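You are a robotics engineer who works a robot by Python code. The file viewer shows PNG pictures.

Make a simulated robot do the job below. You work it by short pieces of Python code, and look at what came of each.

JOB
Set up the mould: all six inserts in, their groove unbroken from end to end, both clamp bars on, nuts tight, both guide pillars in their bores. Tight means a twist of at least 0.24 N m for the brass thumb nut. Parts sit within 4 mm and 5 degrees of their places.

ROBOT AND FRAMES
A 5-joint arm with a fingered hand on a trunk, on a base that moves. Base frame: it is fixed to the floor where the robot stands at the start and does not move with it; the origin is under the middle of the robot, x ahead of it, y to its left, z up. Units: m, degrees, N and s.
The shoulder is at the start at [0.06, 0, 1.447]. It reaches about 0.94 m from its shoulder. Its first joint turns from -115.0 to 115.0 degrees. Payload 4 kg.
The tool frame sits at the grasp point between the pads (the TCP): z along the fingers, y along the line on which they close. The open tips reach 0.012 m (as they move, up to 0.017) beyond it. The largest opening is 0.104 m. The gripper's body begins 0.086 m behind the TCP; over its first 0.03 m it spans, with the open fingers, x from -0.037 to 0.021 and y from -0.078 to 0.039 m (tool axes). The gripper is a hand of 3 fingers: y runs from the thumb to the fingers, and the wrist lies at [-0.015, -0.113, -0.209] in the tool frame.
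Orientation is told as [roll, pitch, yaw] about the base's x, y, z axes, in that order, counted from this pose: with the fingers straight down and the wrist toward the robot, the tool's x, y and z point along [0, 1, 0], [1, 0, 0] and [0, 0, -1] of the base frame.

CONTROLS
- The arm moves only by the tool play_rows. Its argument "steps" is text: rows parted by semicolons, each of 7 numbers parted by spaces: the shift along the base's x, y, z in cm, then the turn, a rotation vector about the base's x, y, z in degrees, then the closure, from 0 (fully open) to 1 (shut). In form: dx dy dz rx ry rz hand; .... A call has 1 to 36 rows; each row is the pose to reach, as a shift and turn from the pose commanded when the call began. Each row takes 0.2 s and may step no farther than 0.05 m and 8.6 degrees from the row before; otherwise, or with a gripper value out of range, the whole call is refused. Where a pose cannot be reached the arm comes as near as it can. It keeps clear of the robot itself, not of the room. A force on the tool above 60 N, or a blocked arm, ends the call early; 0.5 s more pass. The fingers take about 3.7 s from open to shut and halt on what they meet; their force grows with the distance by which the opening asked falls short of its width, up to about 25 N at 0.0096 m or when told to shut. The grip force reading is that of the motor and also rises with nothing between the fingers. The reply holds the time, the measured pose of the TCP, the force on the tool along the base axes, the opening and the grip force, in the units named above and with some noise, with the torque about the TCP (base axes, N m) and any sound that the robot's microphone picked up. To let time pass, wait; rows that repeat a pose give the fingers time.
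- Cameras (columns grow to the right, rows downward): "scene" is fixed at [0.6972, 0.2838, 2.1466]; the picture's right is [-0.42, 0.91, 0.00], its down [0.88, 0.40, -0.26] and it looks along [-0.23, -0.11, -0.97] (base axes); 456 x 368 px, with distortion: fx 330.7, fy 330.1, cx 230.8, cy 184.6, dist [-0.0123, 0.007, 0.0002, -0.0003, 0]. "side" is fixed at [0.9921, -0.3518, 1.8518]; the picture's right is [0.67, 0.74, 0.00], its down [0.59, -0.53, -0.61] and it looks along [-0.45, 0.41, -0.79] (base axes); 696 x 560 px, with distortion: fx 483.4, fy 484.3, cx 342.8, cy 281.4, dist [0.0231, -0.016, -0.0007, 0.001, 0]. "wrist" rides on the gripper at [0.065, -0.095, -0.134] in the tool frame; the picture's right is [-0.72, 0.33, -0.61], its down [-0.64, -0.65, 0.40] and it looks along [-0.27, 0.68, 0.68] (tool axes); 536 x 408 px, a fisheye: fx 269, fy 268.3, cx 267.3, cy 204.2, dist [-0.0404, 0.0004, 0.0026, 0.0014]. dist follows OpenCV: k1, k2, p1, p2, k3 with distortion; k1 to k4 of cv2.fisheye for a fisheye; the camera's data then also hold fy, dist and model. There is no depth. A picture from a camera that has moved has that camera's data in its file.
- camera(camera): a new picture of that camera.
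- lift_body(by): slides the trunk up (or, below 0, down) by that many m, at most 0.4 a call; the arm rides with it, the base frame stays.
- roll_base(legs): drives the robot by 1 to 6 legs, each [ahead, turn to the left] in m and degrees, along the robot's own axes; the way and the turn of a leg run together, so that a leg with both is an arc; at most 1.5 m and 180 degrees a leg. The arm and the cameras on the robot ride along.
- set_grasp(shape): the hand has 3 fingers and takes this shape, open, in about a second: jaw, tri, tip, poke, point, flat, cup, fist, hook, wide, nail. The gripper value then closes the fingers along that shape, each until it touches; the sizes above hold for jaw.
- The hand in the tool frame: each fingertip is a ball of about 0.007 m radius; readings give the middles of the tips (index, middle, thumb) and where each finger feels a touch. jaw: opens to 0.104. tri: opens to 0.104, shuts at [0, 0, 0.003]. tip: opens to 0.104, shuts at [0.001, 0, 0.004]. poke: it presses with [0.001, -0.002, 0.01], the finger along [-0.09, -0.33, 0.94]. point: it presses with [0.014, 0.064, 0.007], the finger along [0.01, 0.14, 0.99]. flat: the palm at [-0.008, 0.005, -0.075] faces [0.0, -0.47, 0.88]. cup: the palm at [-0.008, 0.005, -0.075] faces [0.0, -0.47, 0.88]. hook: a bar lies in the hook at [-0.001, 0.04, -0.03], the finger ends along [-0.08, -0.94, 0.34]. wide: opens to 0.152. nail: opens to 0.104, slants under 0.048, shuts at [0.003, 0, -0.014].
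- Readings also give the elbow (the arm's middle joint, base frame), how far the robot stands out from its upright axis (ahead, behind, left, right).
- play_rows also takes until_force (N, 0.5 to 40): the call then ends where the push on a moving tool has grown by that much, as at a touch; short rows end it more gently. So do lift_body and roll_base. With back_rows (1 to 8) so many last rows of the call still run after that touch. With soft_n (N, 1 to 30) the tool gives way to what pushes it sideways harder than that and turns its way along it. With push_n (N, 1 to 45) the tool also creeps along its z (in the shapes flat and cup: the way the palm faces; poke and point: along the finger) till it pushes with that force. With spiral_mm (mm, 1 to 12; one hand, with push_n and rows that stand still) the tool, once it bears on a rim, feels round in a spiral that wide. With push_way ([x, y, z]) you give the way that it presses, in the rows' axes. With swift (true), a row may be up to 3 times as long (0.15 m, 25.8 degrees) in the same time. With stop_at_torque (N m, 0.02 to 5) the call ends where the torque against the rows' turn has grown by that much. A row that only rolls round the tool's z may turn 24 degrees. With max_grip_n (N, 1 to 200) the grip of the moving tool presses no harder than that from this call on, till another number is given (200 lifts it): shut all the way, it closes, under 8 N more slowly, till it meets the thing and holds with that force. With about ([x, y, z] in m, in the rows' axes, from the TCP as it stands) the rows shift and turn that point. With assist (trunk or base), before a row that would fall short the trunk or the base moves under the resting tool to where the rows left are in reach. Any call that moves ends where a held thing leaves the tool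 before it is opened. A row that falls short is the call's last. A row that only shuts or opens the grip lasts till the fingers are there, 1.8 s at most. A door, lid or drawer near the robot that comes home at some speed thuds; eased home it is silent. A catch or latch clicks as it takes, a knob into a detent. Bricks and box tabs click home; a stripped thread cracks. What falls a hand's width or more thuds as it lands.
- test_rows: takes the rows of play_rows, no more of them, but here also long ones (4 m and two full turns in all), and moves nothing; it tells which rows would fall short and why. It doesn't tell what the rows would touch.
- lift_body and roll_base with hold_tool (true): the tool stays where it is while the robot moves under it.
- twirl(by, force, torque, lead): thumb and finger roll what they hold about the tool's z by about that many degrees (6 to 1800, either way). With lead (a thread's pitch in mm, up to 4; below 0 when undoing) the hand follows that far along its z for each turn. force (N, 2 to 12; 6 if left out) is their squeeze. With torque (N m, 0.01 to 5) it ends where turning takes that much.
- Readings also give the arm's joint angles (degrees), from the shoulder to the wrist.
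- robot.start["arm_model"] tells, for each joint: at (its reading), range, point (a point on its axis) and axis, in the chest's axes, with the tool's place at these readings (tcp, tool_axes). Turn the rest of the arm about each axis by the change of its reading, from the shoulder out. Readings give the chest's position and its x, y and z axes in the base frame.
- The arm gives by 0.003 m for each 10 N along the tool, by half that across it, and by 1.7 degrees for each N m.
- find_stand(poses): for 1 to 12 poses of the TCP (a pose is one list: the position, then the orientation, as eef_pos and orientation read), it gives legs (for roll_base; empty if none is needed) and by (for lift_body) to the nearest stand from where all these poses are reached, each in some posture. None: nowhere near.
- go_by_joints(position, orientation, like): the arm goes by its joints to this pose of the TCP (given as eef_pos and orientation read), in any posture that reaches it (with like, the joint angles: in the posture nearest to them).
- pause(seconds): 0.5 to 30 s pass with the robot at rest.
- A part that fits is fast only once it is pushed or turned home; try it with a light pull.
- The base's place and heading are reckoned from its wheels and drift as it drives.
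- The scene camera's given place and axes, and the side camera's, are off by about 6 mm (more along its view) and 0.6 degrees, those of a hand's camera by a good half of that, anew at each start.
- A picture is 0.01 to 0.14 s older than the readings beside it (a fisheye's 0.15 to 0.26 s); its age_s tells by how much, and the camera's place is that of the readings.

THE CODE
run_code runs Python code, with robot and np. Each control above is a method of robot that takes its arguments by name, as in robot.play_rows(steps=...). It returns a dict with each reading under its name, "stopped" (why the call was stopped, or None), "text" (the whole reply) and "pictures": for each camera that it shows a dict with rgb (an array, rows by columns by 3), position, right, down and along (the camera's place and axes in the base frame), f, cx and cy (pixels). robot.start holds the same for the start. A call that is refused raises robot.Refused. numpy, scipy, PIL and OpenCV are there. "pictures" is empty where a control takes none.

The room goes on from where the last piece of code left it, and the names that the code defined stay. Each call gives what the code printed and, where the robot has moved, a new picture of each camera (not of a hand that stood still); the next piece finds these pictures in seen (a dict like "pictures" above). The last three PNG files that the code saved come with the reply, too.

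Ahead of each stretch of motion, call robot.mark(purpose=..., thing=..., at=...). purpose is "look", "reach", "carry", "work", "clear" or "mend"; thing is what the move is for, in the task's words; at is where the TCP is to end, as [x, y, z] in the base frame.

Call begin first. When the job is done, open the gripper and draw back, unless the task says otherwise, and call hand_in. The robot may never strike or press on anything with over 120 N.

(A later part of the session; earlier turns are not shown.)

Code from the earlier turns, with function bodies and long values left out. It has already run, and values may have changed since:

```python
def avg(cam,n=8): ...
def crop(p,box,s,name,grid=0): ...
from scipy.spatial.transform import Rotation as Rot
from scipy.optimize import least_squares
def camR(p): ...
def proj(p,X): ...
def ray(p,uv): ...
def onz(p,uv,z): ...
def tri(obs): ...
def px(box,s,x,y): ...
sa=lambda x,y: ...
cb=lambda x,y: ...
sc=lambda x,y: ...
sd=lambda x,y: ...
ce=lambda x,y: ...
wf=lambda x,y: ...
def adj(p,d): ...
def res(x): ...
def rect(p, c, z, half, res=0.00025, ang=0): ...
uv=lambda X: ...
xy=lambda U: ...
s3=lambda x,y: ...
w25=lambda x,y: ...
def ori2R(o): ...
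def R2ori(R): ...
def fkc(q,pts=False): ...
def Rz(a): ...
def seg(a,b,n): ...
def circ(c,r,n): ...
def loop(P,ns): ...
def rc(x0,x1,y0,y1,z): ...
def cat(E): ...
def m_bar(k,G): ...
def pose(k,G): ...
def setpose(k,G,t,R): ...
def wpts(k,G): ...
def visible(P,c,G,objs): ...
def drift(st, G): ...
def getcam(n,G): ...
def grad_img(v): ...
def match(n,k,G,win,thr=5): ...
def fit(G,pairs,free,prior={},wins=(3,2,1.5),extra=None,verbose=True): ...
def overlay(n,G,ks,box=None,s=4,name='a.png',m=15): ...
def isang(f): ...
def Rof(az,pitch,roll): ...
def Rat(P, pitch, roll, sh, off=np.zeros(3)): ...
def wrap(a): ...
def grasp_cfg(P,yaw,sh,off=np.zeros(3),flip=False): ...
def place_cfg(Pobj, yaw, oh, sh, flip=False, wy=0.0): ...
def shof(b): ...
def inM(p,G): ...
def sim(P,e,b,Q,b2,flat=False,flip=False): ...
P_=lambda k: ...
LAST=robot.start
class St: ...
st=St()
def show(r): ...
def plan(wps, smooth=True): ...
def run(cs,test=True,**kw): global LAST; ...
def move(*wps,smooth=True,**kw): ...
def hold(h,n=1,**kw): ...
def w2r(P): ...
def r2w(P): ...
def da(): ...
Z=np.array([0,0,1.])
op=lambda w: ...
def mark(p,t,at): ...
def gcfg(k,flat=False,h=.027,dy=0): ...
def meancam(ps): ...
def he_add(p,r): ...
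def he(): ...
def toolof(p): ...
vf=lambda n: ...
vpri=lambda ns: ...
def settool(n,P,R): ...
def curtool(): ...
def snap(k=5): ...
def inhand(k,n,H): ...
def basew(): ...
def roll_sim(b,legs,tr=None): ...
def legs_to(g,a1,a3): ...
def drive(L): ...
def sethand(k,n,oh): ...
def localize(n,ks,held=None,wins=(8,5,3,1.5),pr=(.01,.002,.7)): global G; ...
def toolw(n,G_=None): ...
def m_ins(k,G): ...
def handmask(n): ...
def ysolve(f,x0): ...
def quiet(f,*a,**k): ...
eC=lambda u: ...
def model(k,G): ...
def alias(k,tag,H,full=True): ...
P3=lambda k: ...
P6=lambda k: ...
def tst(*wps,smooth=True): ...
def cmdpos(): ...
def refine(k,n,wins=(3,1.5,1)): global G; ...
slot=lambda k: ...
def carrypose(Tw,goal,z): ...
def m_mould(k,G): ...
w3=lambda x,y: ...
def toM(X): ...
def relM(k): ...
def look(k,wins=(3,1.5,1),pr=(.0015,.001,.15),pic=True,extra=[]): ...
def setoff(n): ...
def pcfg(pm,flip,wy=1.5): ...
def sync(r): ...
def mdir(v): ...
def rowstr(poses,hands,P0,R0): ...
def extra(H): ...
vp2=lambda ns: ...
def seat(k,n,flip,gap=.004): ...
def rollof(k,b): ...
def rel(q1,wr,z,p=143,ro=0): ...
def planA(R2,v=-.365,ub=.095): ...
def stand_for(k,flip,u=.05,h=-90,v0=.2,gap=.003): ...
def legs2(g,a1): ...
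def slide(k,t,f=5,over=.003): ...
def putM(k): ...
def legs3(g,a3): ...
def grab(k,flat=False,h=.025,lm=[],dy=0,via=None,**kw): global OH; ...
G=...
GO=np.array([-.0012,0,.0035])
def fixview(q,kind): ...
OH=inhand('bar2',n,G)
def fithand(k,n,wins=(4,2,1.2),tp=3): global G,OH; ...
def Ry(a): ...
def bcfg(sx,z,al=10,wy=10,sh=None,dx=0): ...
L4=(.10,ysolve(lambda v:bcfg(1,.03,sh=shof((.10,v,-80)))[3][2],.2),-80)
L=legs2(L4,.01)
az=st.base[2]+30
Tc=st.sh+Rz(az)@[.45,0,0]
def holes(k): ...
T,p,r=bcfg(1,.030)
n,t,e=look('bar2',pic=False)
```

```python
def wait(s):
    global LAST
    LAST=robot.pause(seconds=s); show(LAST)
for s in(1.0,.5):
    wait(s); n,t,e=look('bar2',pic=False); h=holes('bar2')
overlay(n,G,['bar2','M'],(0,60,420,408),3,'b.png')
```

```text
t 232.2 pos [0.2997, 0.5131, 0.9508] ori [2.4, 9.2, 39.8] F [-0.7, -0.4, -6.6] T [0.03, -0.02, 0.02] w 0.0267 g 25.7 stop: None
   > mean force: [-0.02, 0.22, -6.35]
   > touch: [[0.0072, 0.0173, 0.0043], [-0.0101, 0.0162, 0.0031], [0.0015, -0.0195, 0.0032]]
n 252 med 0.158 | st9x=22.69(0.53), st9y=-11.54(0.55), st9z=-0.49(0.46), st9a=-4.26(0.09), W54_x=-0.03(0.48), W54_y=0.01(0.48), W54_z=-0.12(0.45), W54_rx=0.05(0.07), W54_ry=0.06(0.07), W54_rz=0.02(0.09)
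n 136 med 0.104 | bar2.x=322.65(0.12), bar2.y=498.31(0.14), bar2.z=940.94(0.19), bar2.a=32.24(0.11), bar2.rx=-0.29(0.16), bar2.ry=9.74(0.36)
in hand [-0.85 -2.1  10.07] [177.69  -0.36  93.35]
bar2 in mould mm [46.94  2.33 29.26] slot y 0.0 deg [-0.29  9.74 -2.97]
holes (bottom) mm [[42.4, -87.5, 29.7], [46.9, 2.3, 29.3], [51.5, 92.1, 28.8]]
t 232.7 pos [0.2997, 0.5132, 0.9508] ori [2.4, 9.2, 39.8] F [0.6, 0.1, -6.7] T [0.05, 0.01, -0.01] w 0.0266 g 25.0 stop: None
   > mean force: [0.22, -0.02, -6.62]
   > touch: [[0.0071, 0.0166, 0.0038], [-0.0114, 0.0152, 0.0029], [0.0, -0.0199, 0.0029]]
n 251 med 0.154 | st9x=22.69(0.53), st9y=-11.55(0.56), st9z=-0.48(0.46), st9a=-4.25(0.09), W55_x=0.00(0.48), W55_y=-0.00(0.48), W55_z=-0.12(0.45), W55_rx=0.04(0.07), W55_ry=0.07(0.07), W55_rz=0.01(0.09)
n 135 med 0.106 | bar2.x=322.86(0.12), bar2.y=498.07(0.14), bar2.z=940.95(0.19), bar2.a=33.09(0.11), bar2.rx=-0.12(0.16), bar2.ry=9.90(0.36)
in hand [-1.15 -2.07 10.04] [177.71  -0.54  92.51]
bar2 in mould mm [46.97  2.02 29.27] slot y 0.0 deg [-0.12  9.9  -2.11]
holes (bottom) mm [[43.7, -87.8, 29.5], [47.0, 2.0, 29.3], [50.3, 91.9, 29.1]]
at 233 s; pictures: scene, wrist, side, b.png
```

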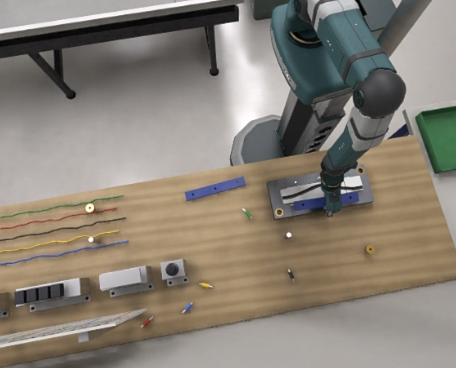

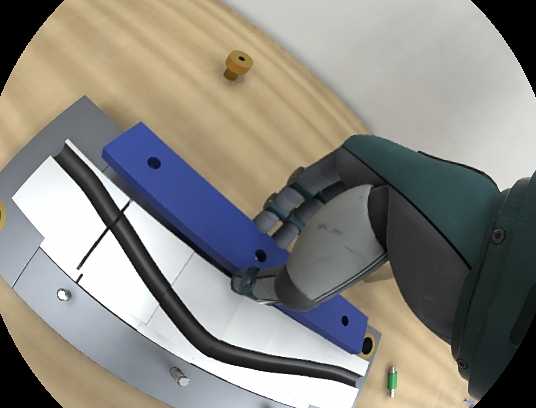

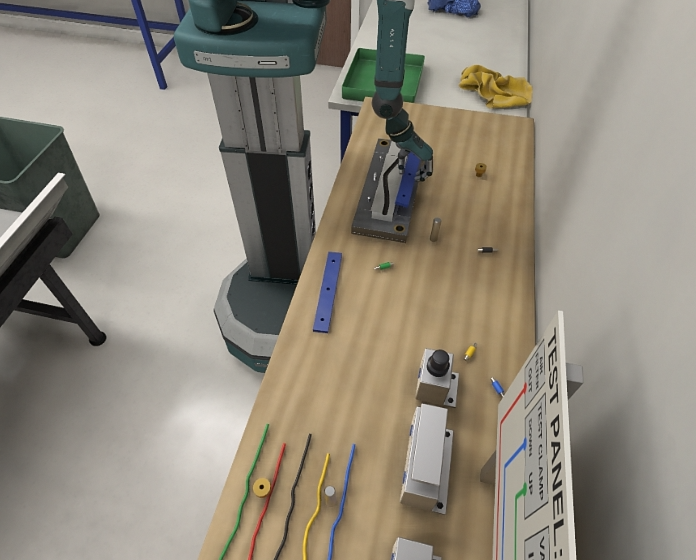

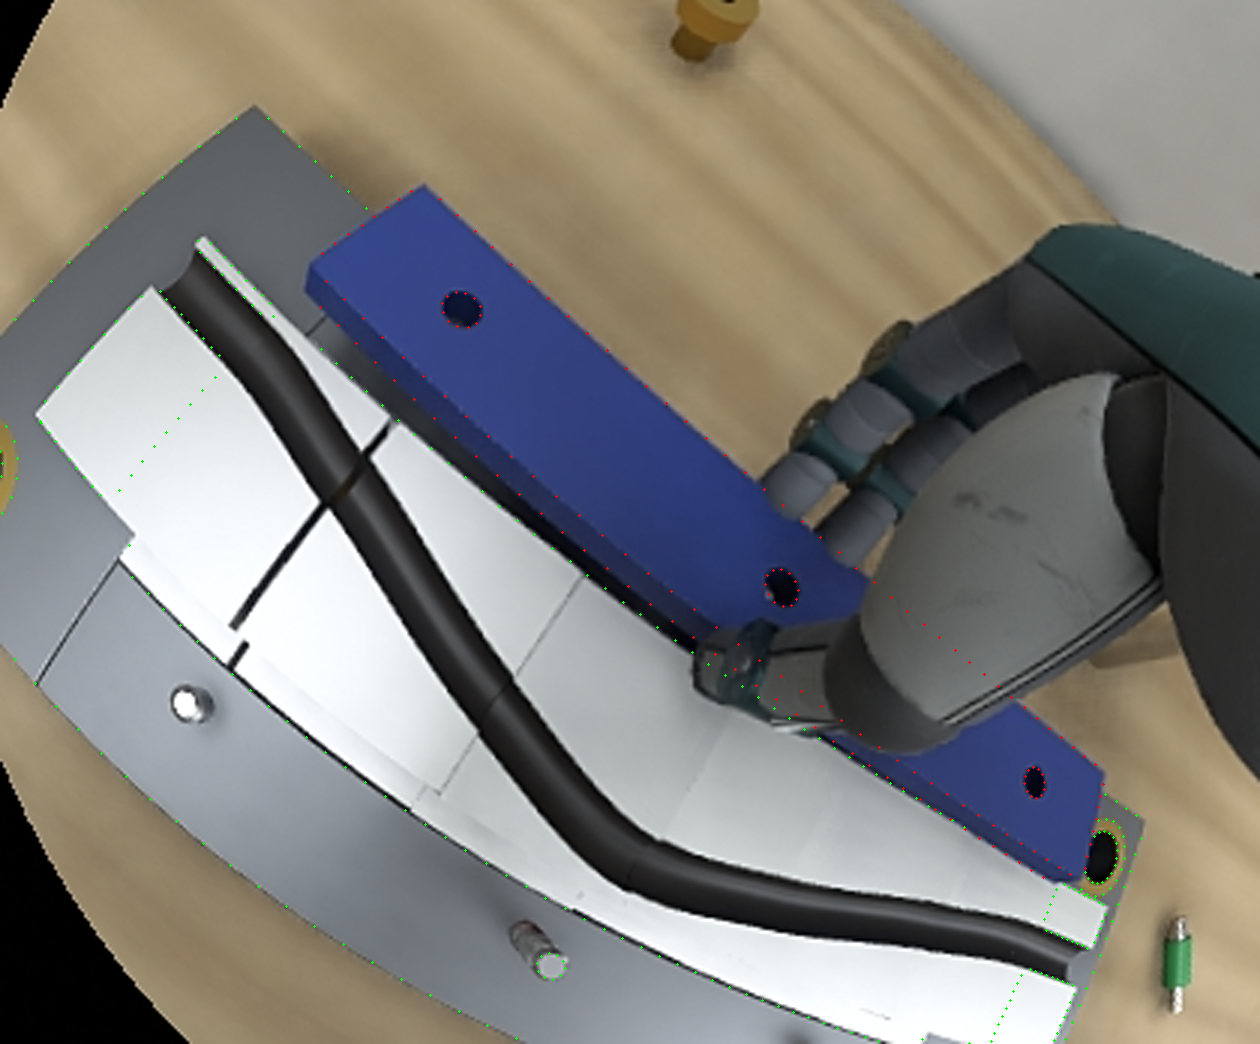

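```python
OHm=(np.array([-.0011,-.0020,.0101]),Rot.from_euler('xyz',[178.2,-.6,92.4],degrees=True).as_matrix())
OH=OHm; setoff(n); T,p,r=bcfg(1,.029)
def glide(P,p,r,nrows,h=None,**kw):
    a=np.r_[st.P,st.pitch,st.roll,st.hand]; b=np.r_[P,p,r,st.hand if h is None else h]; s=(1-np.cos(np.pi*(np.arange(nrows)+1)/nrows))/2; return run(a+np.outer(s,b-a),**kw)
glide(T,p,r,8)
n,t,e=look('bar2',pic=False); h=holes('bar2'); overlay(n,G,['bar2','M'],(0,60,420,408),3,'b.png')
```

```text
off [ 0.2 -0.3  0.7]
plan tilt/yaw [-0.69 -0.06 -0.  ] pitch 152.3 roll 3.2
t 234.3 pos [0.3008, 0.5126, 0.9507] ori [1.6, 9.4, 41.5] F [-0.4, 0.6, -6.1] T [0.03, -0.01, 0.0] w 0.0266 g 24.8 stop: None
   > touch: [[0.007, 0.0175, 0.0042], [-0.0102, 0.016, 0.003], [-0.0005, -0.0202, 0.0028]]
   > joints allow a turn about the tool's z of: [0.0, 0.0]
   err mm [-0.5  0.8 -0.8] deg [ 0.    0.16 -0.22]
n 245 med 0.156 | st9x=22.54(0.53), st9y=-10.92(0.56), st9z=-0.66(0.46), st9a=-4.31(0.09), W56_x=-0.02(0.48), W56_y=0.07(0.48), W56_z=-0.17(0.45), W56_rx=0.01(0.07), W56_ry=0.10(0.07), W56_rz=-0.04(0.09)
n 134 med 0.087 | bar2.x=324.27(0.12), bar2.y=497.32(0.15), bar2.z=940.53(0.21), bar2.a=35.67(0.11), bar2.rx=-0.70(0.16), bar2.ry=10.06(0.37)
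in hand [-1.4  -1.97 10.02] [177.94  -0.6   91.59]
bar2 in mould mm [47.69  0.59 28.84] slot y 0.0 deg [-0.7  10.06  0.46]
holes (bottom) mm [[48.6, -89.3, 29.9], [47.7, 0.6, 28.8], [46.8, 90.5, 27.8]]
at 234 s; pictures: scene, wrist, side, b.png
```

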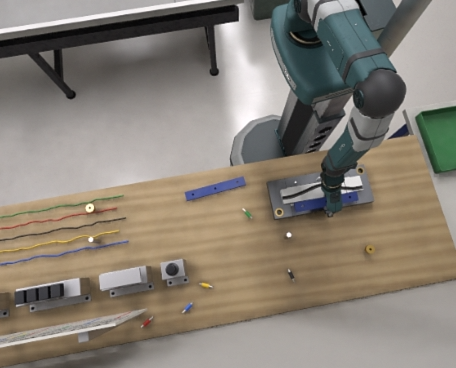

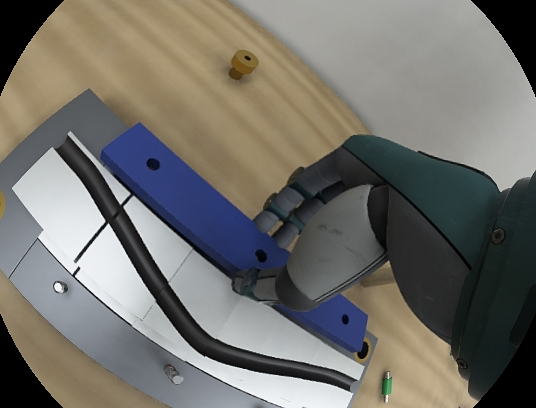

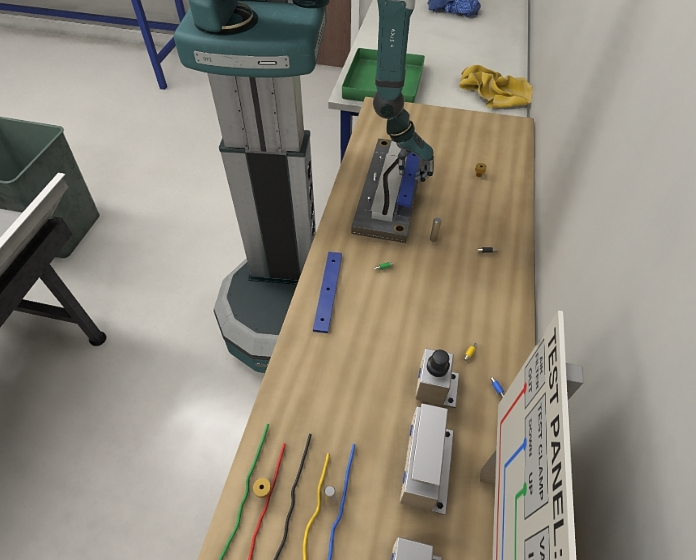

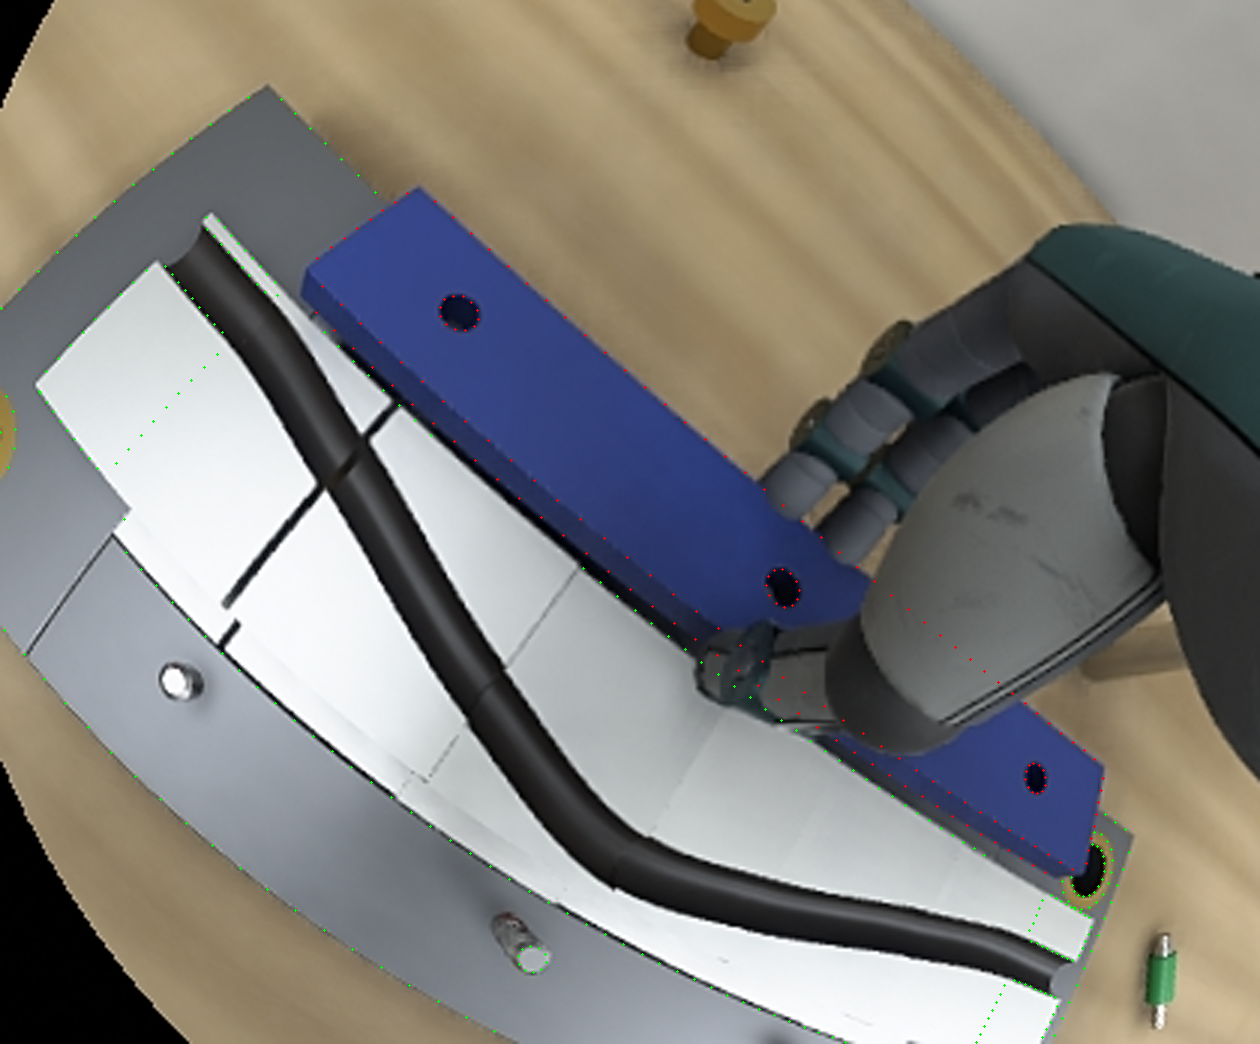

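```python
move((st.P+mdir([0,-.0005,0])-.012*Z,None,None,None,.007),until_force=3.5)
n,t,e=look('bar2',wins=(4,2,1),pr=(.002,.003,.15),pic=False); h=holes('bar2'); overlay(n,G,['bar2','M'],(60,100,380,380),4,'b.png')
```

```text
t 236.6 pos [0.3021, 0.5118, 0.9423] ori [1.6, 9.4, 41.4] F [0.9, 0.3, -5.7] T [-0.01, -0.03, -0.03] w 0.0261 g 24.7 stop: stopped in row 9: the force on the tool changed by as much as was asked; the commanded pose now lies on the row's line, as far along as the tool got
   > touch: [[0.0075, 0.0171, 0.0035], [-0.01, 0.0163, 0.0044], [0.0, -0.0202, 0.003]]
   > joints allow a turn about the tool's z of: [0.0, 0.0]
   > stopped in row 9: the force on the tool changed by as much as was asked; the commanded pose now lies on the row's line, as far along as the tool got
n 245 med 0.169 | st9x=22.33(0.54), st9y=-10.84(0.56), st9z=-0.28(0.51), st9a=-4.27(0.09), W57_x=-0.01(0.49), W57_y=0.00(0.49), W57_z=-0.01(0.49), W57_rx=-0.04(0.07), W57_ry=0.08(0.07), W57_rz=0.03(0.09)
n 134 med 0.078 | bar2.x=324.48(0.12), bar2.y=497.19(0.14), bar2.z=932.61(0.20), bar2.a=36.78(0.11), bar2.rx=1.89(0.16), bar2.ry=10.25(0.34)
in hand [-0.71 -1.7  10.36] [-179.65   -0.77   90.4 ]
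bar2 in mould mm [47.79  0.36 20.93] slot y 0.0 deg [ 1.89 10.25  1.57]
holes (bottom) mm [[49.7, -89.5, 18.0], [47.8, 0.4, 20.9], [45.9, 90.2, 23.8]]
at 237 s; pictures: scene, wrist, side, b.png
```

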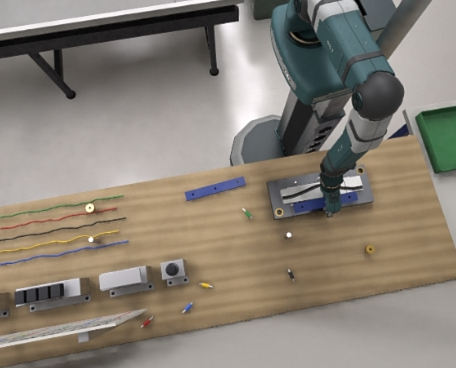

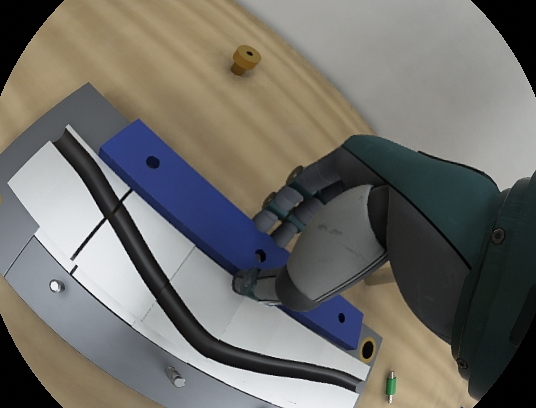

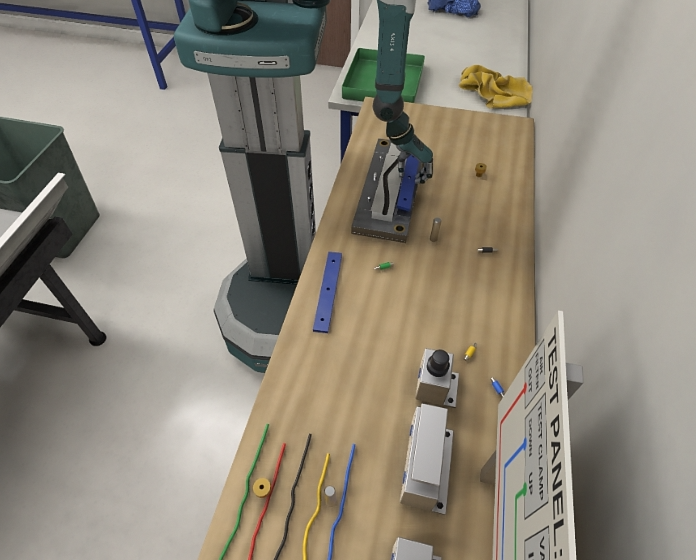

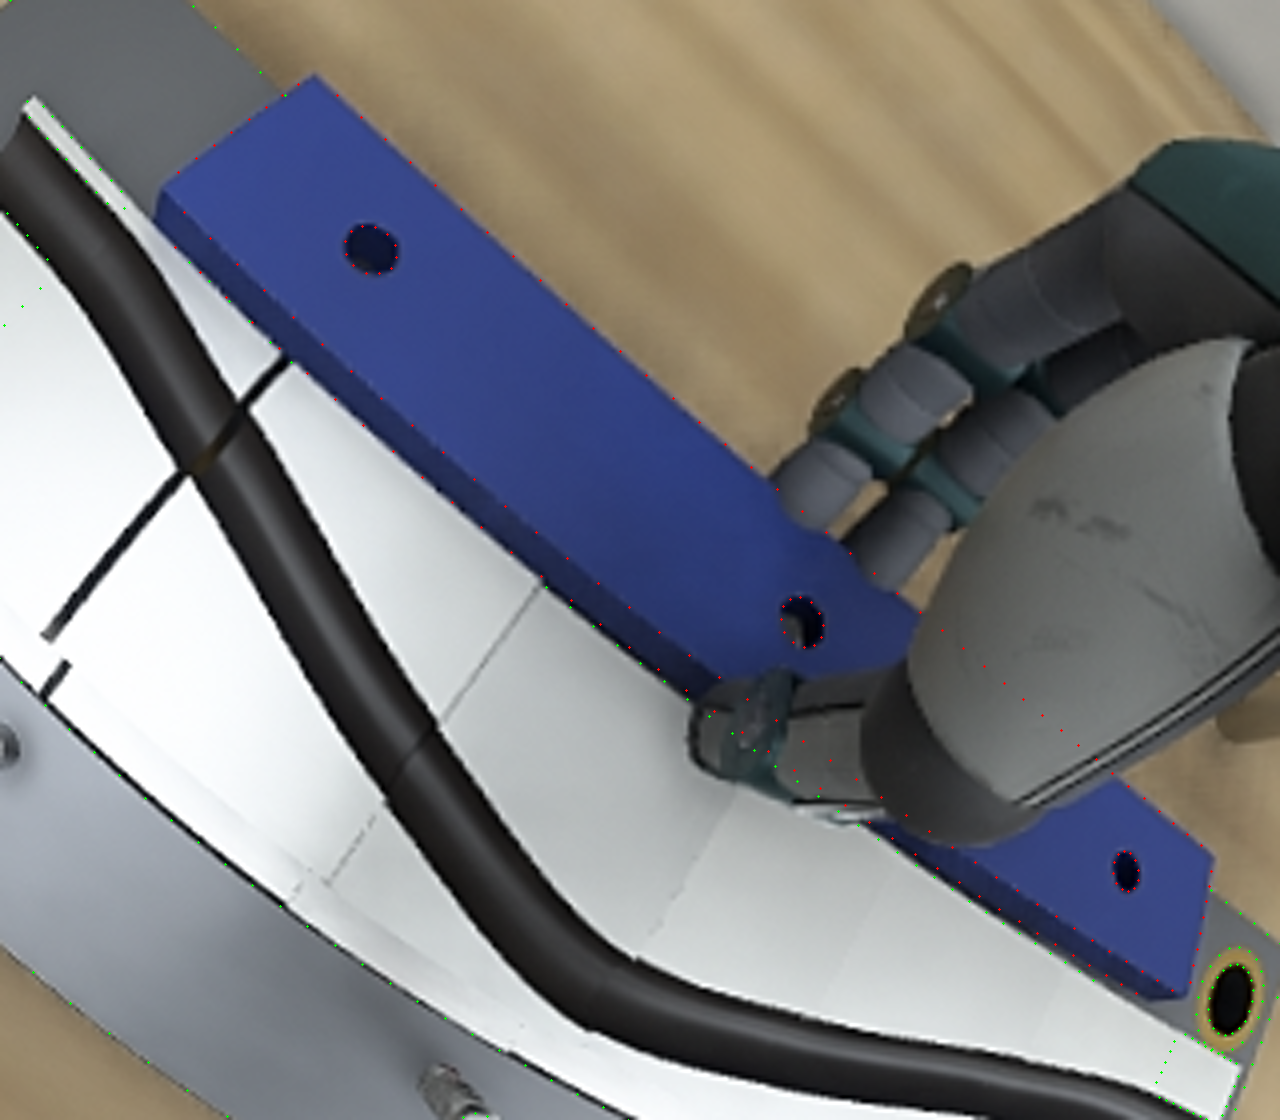

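```python
def turn_about(off,dp,dr,nrows,shift=np.zeros(3),**kw):
    c=st.P+st.R@off+shift; R,_=Rat(c,st.pitch+dp,st.roll+dr,st.sh,off); return glide(c-R@off,st.pitch+dp,st.roll+dr,nrows,**kw)
turn_about(OH[0],0,1.1,5)
n,t,e=look('bar2',pic=False); h=holes('bar2'); overlay(n,G,['bar2','M'],(60,100,380,380),4,'b.png')
```

```text
t 237.7 pos [0.3021, 0.512, 0.9422] ori [2.0, 9.5, 40.7] F [0.1, 0.2, -6.0] T [0.04, -0.01, -0.02] w 0.0261 g 25.3 stop: None
   > touch: [[0.0071, 0.0158, 0.0042], [-0.0095, 0.0151, 0.0044], [-0.0004, -0.0194, 0.0033]]
   > joints allow a turn about the tool's z of: [0.0, 0.0]
   err mm [ 0.6  1.  -1.4] deg [-0.13  0.03  0.31]
n 249 med 0.138 | st9x=22.13(0.53), st9y=-11.14(0.55), st9z=-0.35(0.46), st9a=-3.98(0.09), W58_x=-0.02(0.48), W58_y=-0.03(0.48), W58_z=-0.09(0.45), W58_rx=-0.18(0.07), W58_ry=-0.06(0.07), W58_rz=0.18(0.09)
n 130 med 0.142 | bar2.x=324.26(0.13), bar2.y=496.77(0.18), bar2.z=932.80(0.23), bar2.a=36.26(0.13), bar2.rx=1.75(0.18), bar2.ry=10.26(0.35)
in hand [-0.7  -1.95 10.24] [179.97  -0.73  90.48]
bar2 in mould mm [47.36  0.15 21.12] slot y 0.0 deg [ 1.75 10.26  1.05]
holes (bottom) mm [[48.5, -89.7, 18.4], [47.4, 0.1, 21.1], [46.2, 90.0, 23.8]]
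at 238 s; pictures: scene, wrist, side, b.png
```

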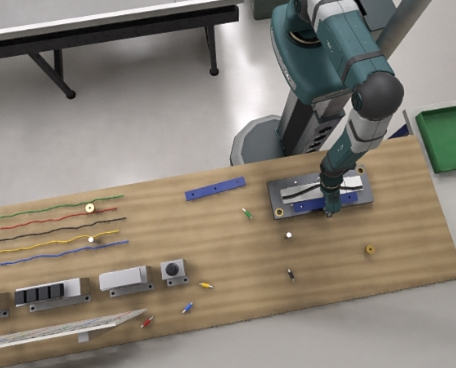

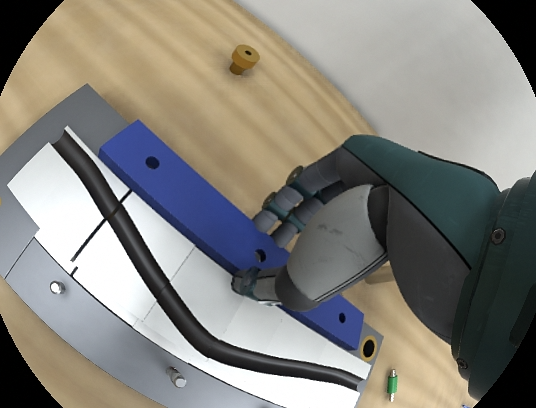

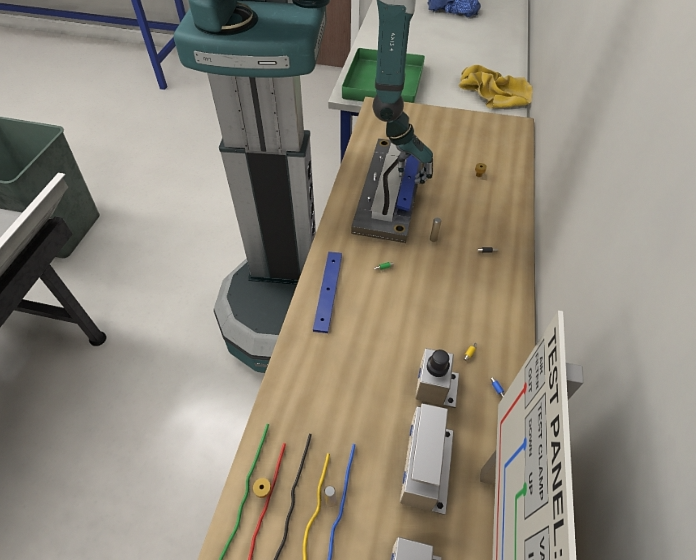

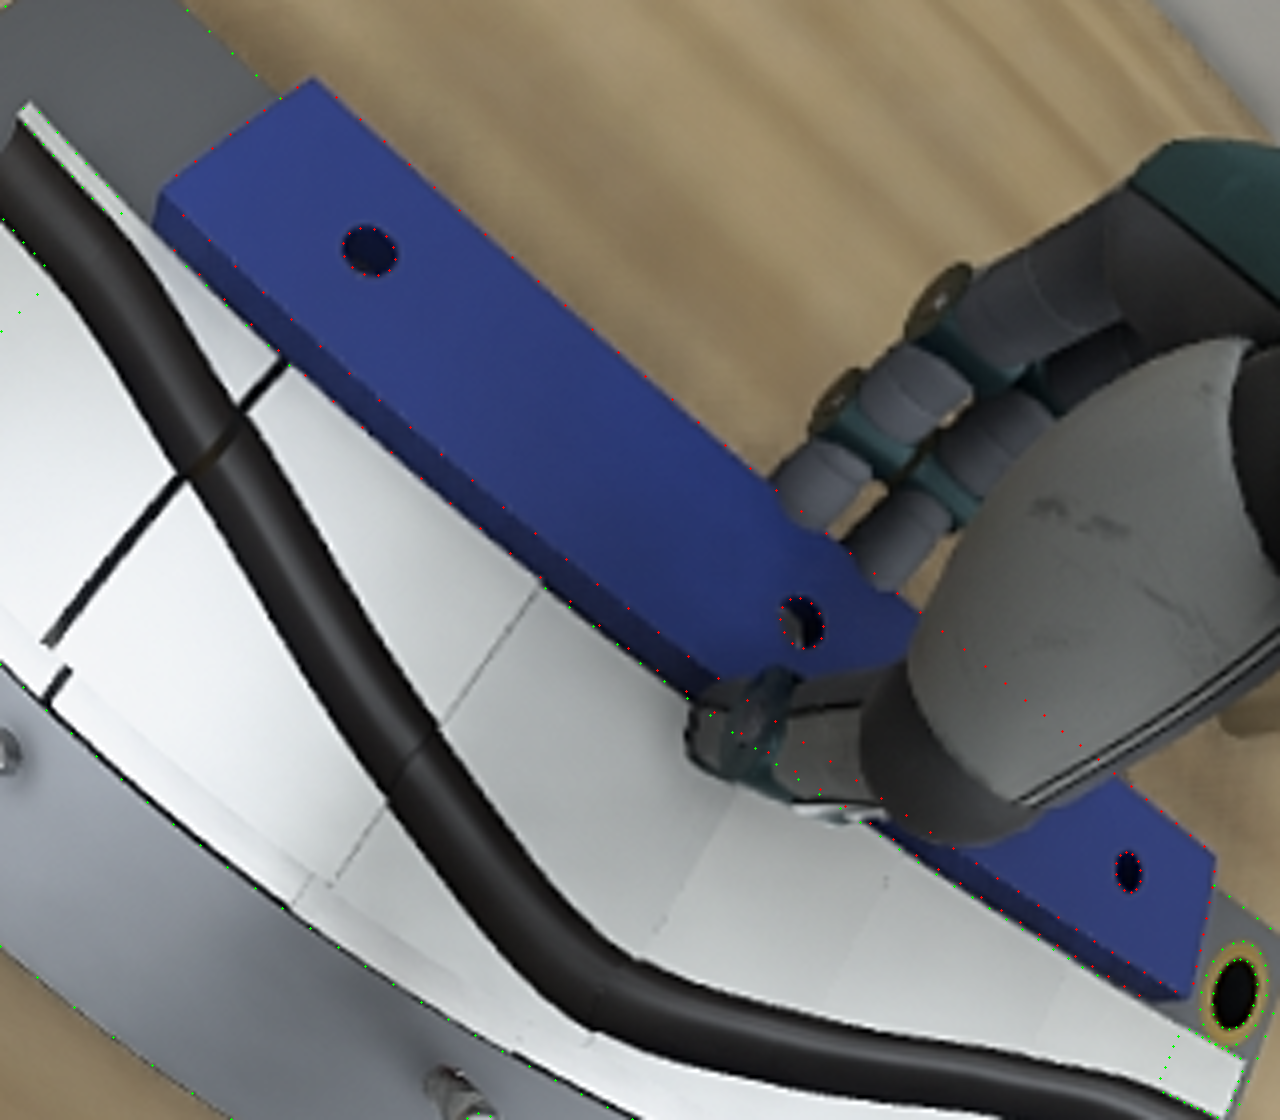

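```python
turn_about(OH[0],0,1.1,4,shift=mdir([.0006,0,0]))
n,t,e=look('bar2',pic=False); h=holes('bar2'); overlay(n,G,['bar2','M'],(60,100,380,380),4,'b.png')
```

```text
t 239.1 pos [0.3033, 0.5115, 0.9426] ori [2.5, 9.5, 39.5] F [0.2, -0.3, -5.9] T [0.01, 0.0, 0.06] w 0.0261 g 24.9 stop: None
   > touch: [[0.008, 0.0158, 0.0045], [-0.0097, 0.0163, 0.0046], [0.0003, -0.02, 0.0029]]
   > joints allow a turn about the tool's z of: [0.0, 0.0]
   err mm [ 1.2  0.3 -1. ] deg [-0.12 -0.01  0.11]
n 246 med 0.153 | st9x=21.88(0.52), st9y=-10.49(0.55), st9z=-0.52(0.46), st9a=-3.82(0.09), W59_x=-0.03(0.47), W59_y=0.07(0.48), W59_z=-0.13(0.45), W59_rx=-0.10(0.07), W59_ry=-0.04(0.07), W59_rz=0.11(0.09)
n 129 med 0.087 | bar2.x=324.48(0.12), bar2.y=497.65(0.15), bar2.z=932.65(0.20), bar2.a=34.31(0.11), bar2.rx=0.78(0.16), bar2.ry=10.29(0.34)
in hand [-0.57 -1.99 10.36] [178.58  -0.74  91.43]
bar2 in mould mm [48.06  0.74 20.97] slot y 0.0 deg [ 0.78 10.29 -0.9 ]
holes (bottom) mm [[46.4, -89.1, 19.8], [48.1, 0.7, 21.0], [49.7, 90.6, 22.2]]
at 239 s; pictures: scene, wrist, side, b.png
```

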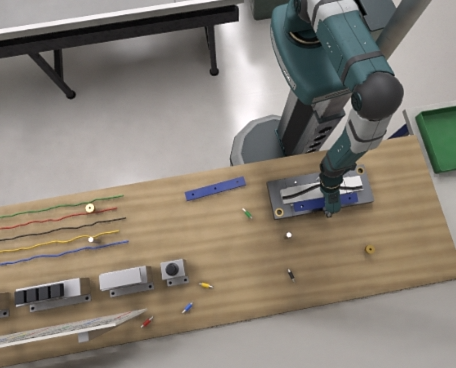

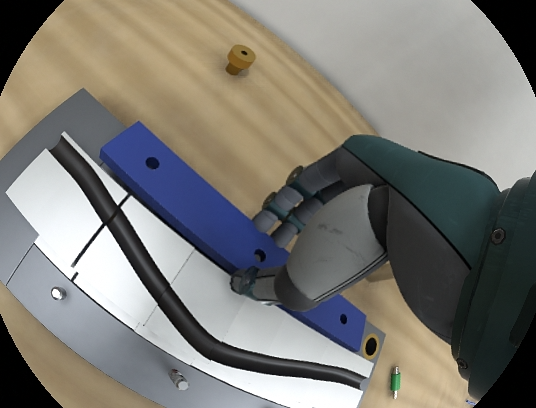

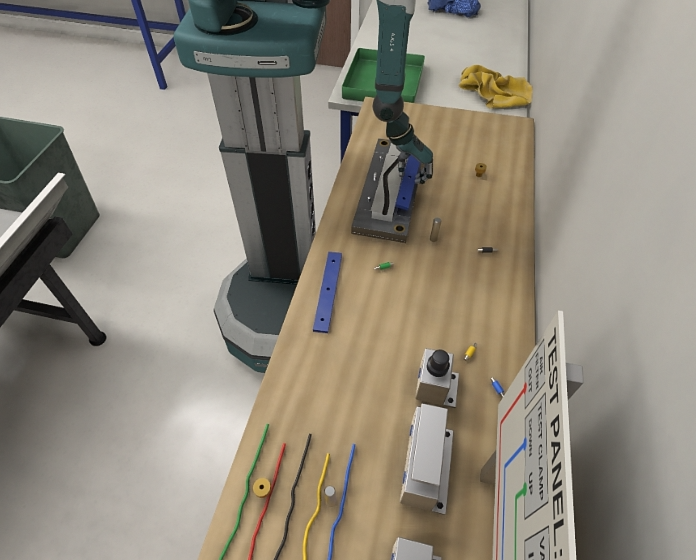

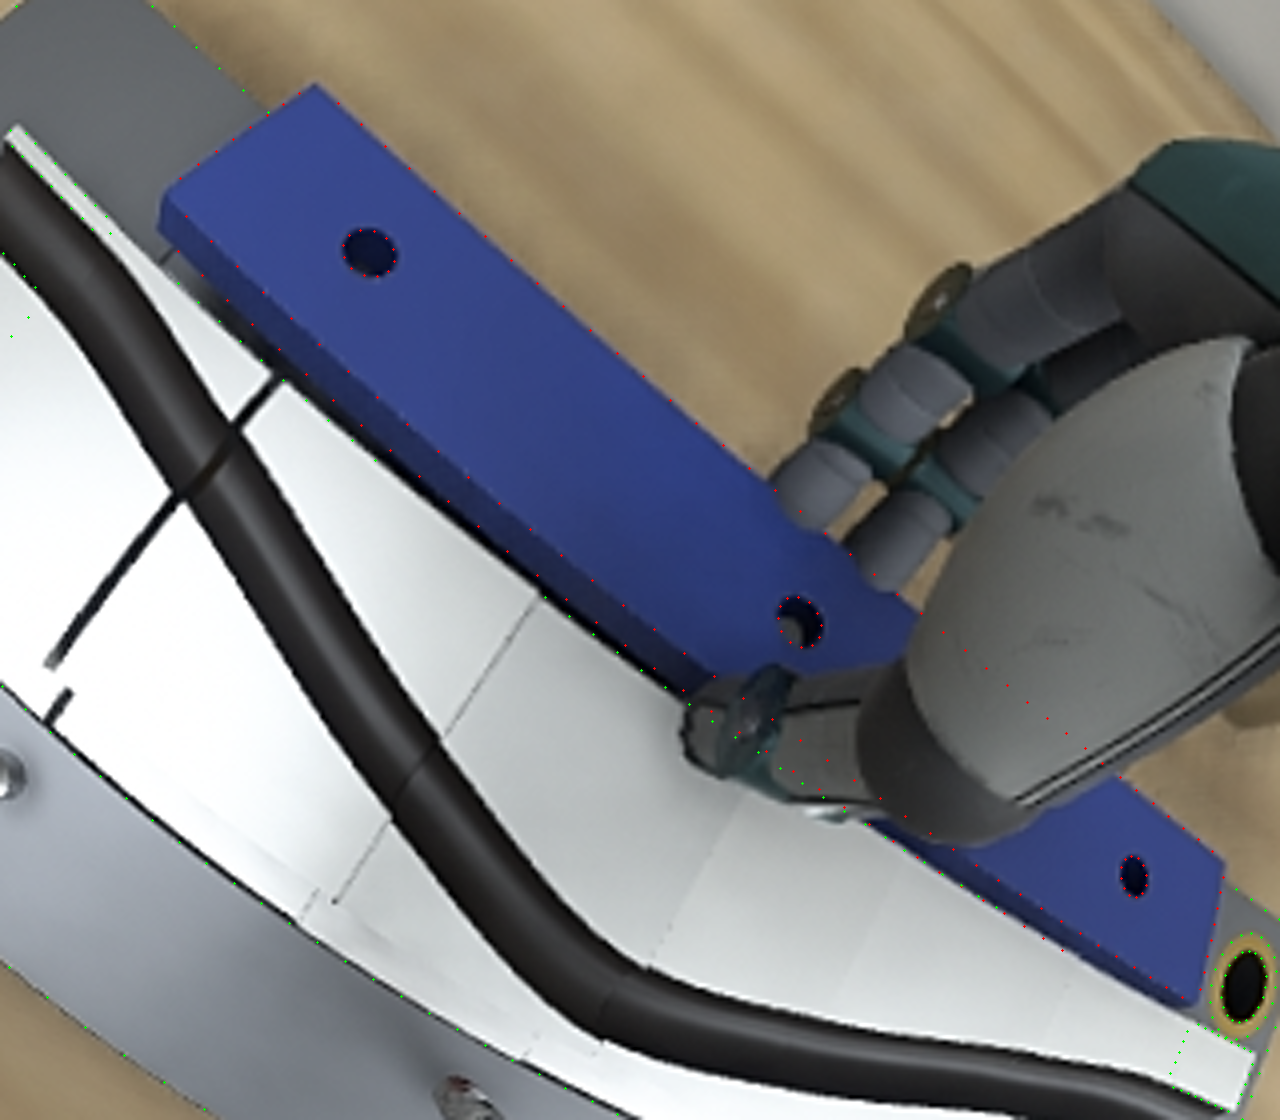

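```python
turn_about(OH[0],0,-1.2,4)
n,t,e=look('bar2',pic=False); h=holes('bar2')
if np.abs(h[:,0]-.048).max()<.002:
    mark('clear','clamp bar',st.P+.05*Z)
    hold(op(.046),2)
    n=snap(); localize(n,['M'],wins=(3,1.5,1),pr=(.0015,.001,.15))
    setpose('bar2',G,inM([.048,0,0],G),Rz(G['M.a'])); G=fit(G,[(n,'bar2')],P6('bar2'),wins=(4,2,1)); print(relM('bar2')); holes('bar2')
overlay(n,G,['bar2','M'],(60,100,380,380),4,'b.png')
```

```text
t 240.1 pos [0.3026, 0.5121, 0.9436] ori [2.0, 9.2, 40.4] F [0.2, 0.5, -6.6] T [0.03, -0.02, 0.07] w 0.0261 g 25.4 stop: None
   > touch: [[0.0077, 0.0159, 0.0036], [-0.01, 0.0166, 0.0042], [0.0014, -0.0198, 0.0032]]
   > joints allow a turn about the tool's z of: [0.0, 0.0]
   err mm [ 0.6  0.7 -0. ] deg [ 0.1  -0.17 -0.08]
n 252 med 0.14 | st9x=21.93(0.52), st9y=-11.07(0.55), st9z=-0.10(0.46), st9a=-4.06(0.09), W60_x=0.01(0.47), W60_y=-0.06(0.48), W60_z=-0.03(0.45), W60_rx=0.03(0.07), W60_ry=0.11(0.07), W60_rz=-0.16(0.09)
n 127 med 0.104 | bar2.x=323.92(0.12), bar2.y=497.24(0.15), bar2.z=933.53(0.21), bar2.a=34.66(0.12), bar2.rx=1.12(0.16), bar2.ry=10.16(0.35)
in hand [-0.43 -2.04 10.24] [179.26  -0.75  91.58]
bar2 in mould mm [47.35  0.73 21.85] slot y 0.0 deg [ 1.12 10.16 -0.55]
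holes (bottom) mm [[46.2, -89.2, 20.1], [47.4, 0.7, 21.8], [48.5, 90.6, 23.6]]
t 241.5 pos [0.3021, 0.5118, 0.9437] ori [1.9, 9.3, 40.6] F [0.7, 0.1, -1.3] T [0.01, 0.0, -0.01] w 0.0452 g 0.1 stop: None
   > mean force: [-0.03, 0.4, -1.43]
   > joints allow a turn about the tool's z of: [0.0, 0.0]
   err mm [0.1 0.4 0.1] deg [-0.04 -0.16  0.13]
n 247 med 0.131 | st9x=21.72(0.52), st9y=-11.45(0.55), st9z=-0.52(0.46), st9a=-4.11(0.09), W61_x=-0.02(0.47), W61_y=-0.04(0.48), W61_z=-0.13(0.45), W61_rx=-0.01(0.07), W61_ry=0.08(0.07), W61_rz=-0.04(0.09)
n 80 med 0.125 | bar2.x=324.87(0.20), bar2.y=497.16(0.21), bar2.z=912.41(0.30), bar2.a=35.10(0.14), bar2.rx=0.35(0.23), bar2.ry=-0.13(1.21)
(array([0.0481, 0.0001, 0.0007]), array([ 0.3522, -0.1337, -0.1043]))
holes (bottom) mm [[47.9, -89.8, 0.2], [48.1, 0.1, 0.7], [48.3, 90.0, 1.3]]
at 242 s; pictures: scene, wrist, side, b.png
```

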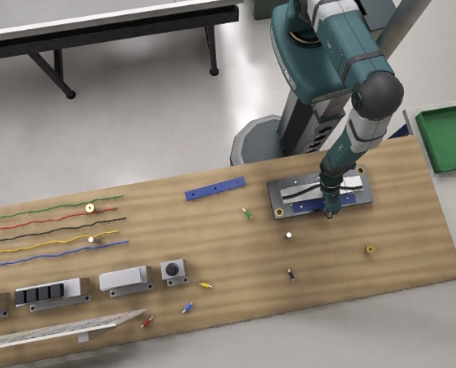

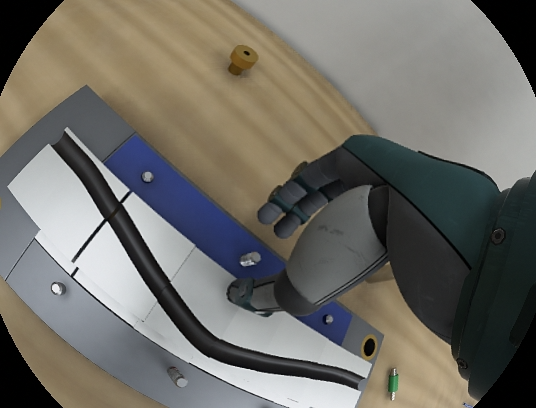

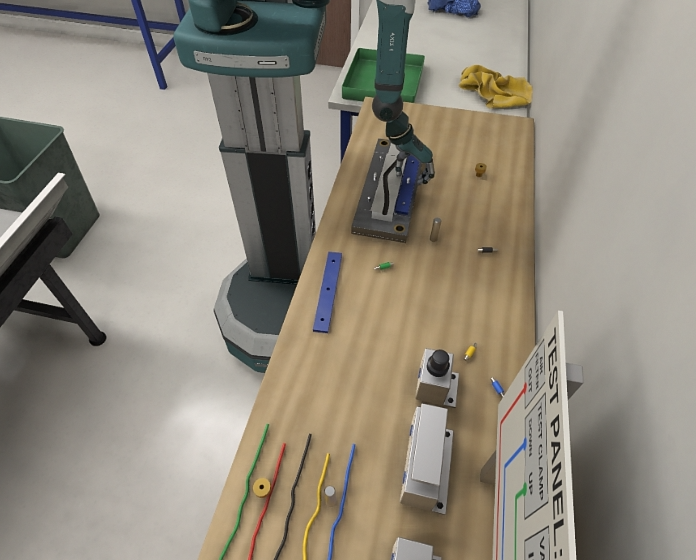

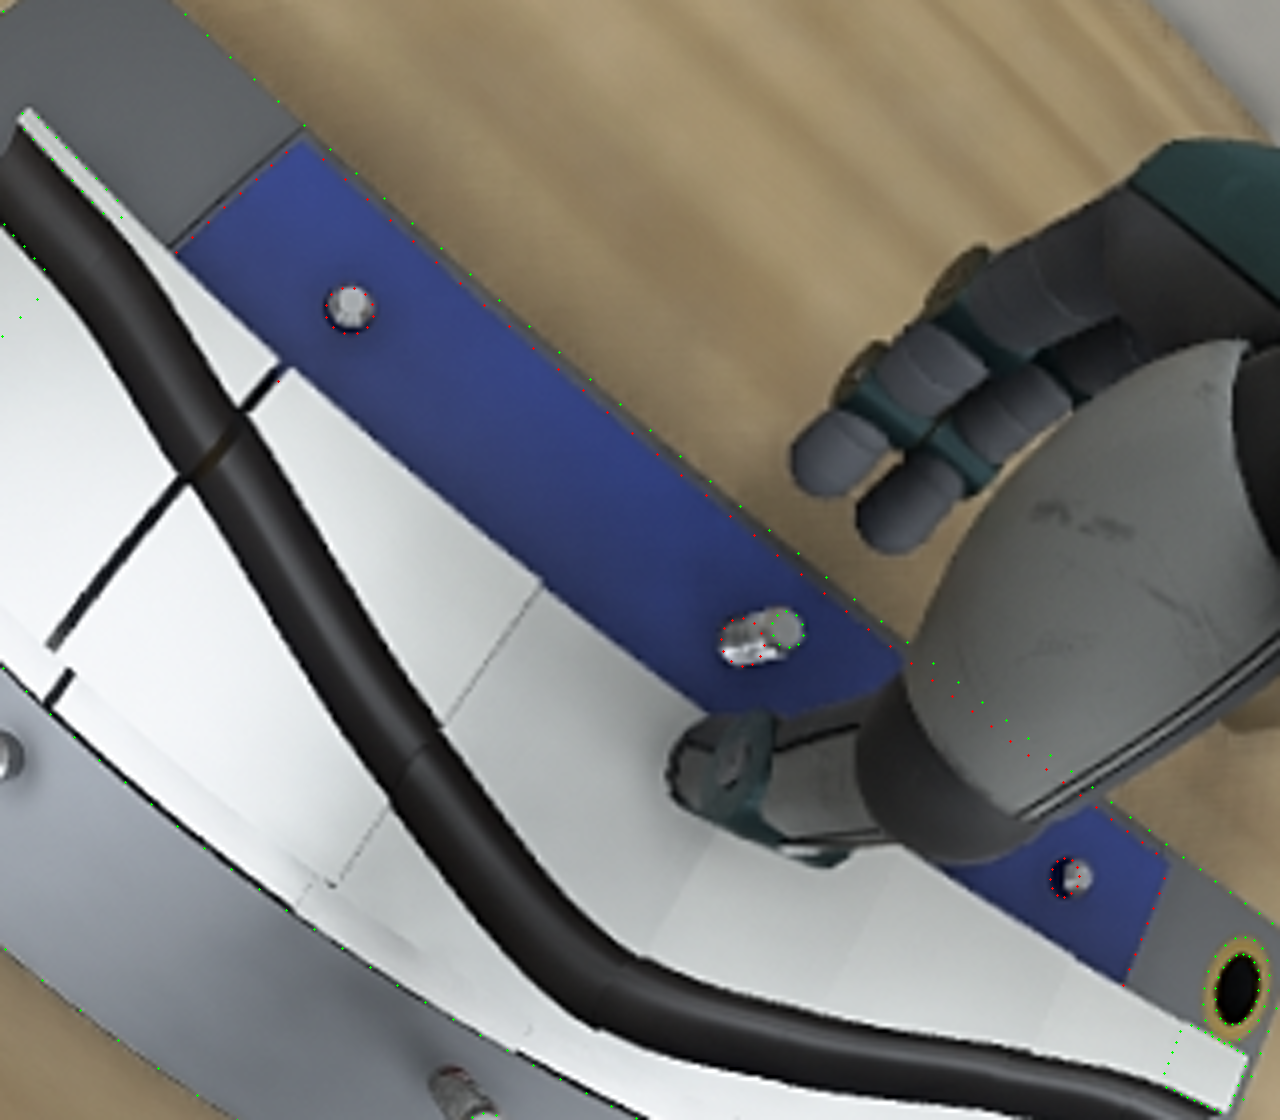

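```python
setpose('bar2',G,inM([.048,0,0],G),Rz(G['M.a']))
ub=.04; R4=(ub,least_squares(lambda x:[rollof('bar1',(ub,x[0],-90))],[-.2]).x[0],-90); print(R4)
L=legs_to(R4,.04,.04)
T2,p2,r2,_=grasp_cfg(P_('bar1')+.007*Z,G['bar1.a'],shof(R4),GO); Tc=carrypose(T2+xy([.03,0,0]),R4,.975); print(uv(r2w(Tc)))
mark('reach','clamp bar',w2r(T2))
move((st.P+.025*Z,None,None,None,.12),(Tc,143.5,0,op(.054),.2))
drive(L)
n=snap(); localize(n,['bar1','M'],wins=(14,10,6,3,1.5),pr=(.015,.002,1)); refine('bar1',n); overlay(n,G,['bar1','M'],(0,0,450,408),2.7,'b.png'); print(basew(),gcfg('bar1',h=.007))
```

```text
(0.04, np.float64(-0.16641589315082078), -90)
legs [[0.04, -17.53], [0.3164, 0.0], [0.04, 9.44]] u range 0.04 0.097
[0.5001 0.2743 0.9745]
t 243.2 pos [0.2259, 0.5171, 0.9728] ori [-0.2, 0.5, 52.8] F [0.1, -0.1, -0.7] T [0.01, -0.01, -0.03] w 0.0533 g 0.0 stop: None
   > joints allow a turn about the tool's z of: [0.0, 0.0]
   err mm [-1.  -1.4 -2.2] deg [-0.12 -0.16  0.38]
t 247.3 pos [0.4682, 0.1362, 0.9738] ori [0.0, 0.6, 45.0] F [0.1, -0.6, 0.6] T [0.03, -0.05, -0.01] w 0.0534 g 0.1 stop: None
base [  0.0408  -0.1685 -89.9126] [-95.6, 67.9, 0.0, 123.4, 0.0, -47.7, -0.3]
n 331 med 0.122 | st10x=21.07(0.94), st10y=-11.01(0.58), st10z=-0.39(0.53), st10a=-4.41(0.12), W62_x=-0.00(0.50), W62_y=0.00(0.50), W62_z=-0.02(0.49), W62_rx=-0.07(0.05), W62_ry=-0.00(0.09), W62_rz=-0.00(0.12)
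n 164 med 0.123 | bar1.x=441.90(0.08), bar1.y=95.25(0.09), bar1.a=40.62(0.05)
[  0.0387  -0.1653 -90.2059] (array([0.4475, 0.1182, 0.8933]), np.float64(142.99994762706126), np.float64(-0.11174388615216913))
at 247 s; pictures: scene, wrist, side, b.png
```

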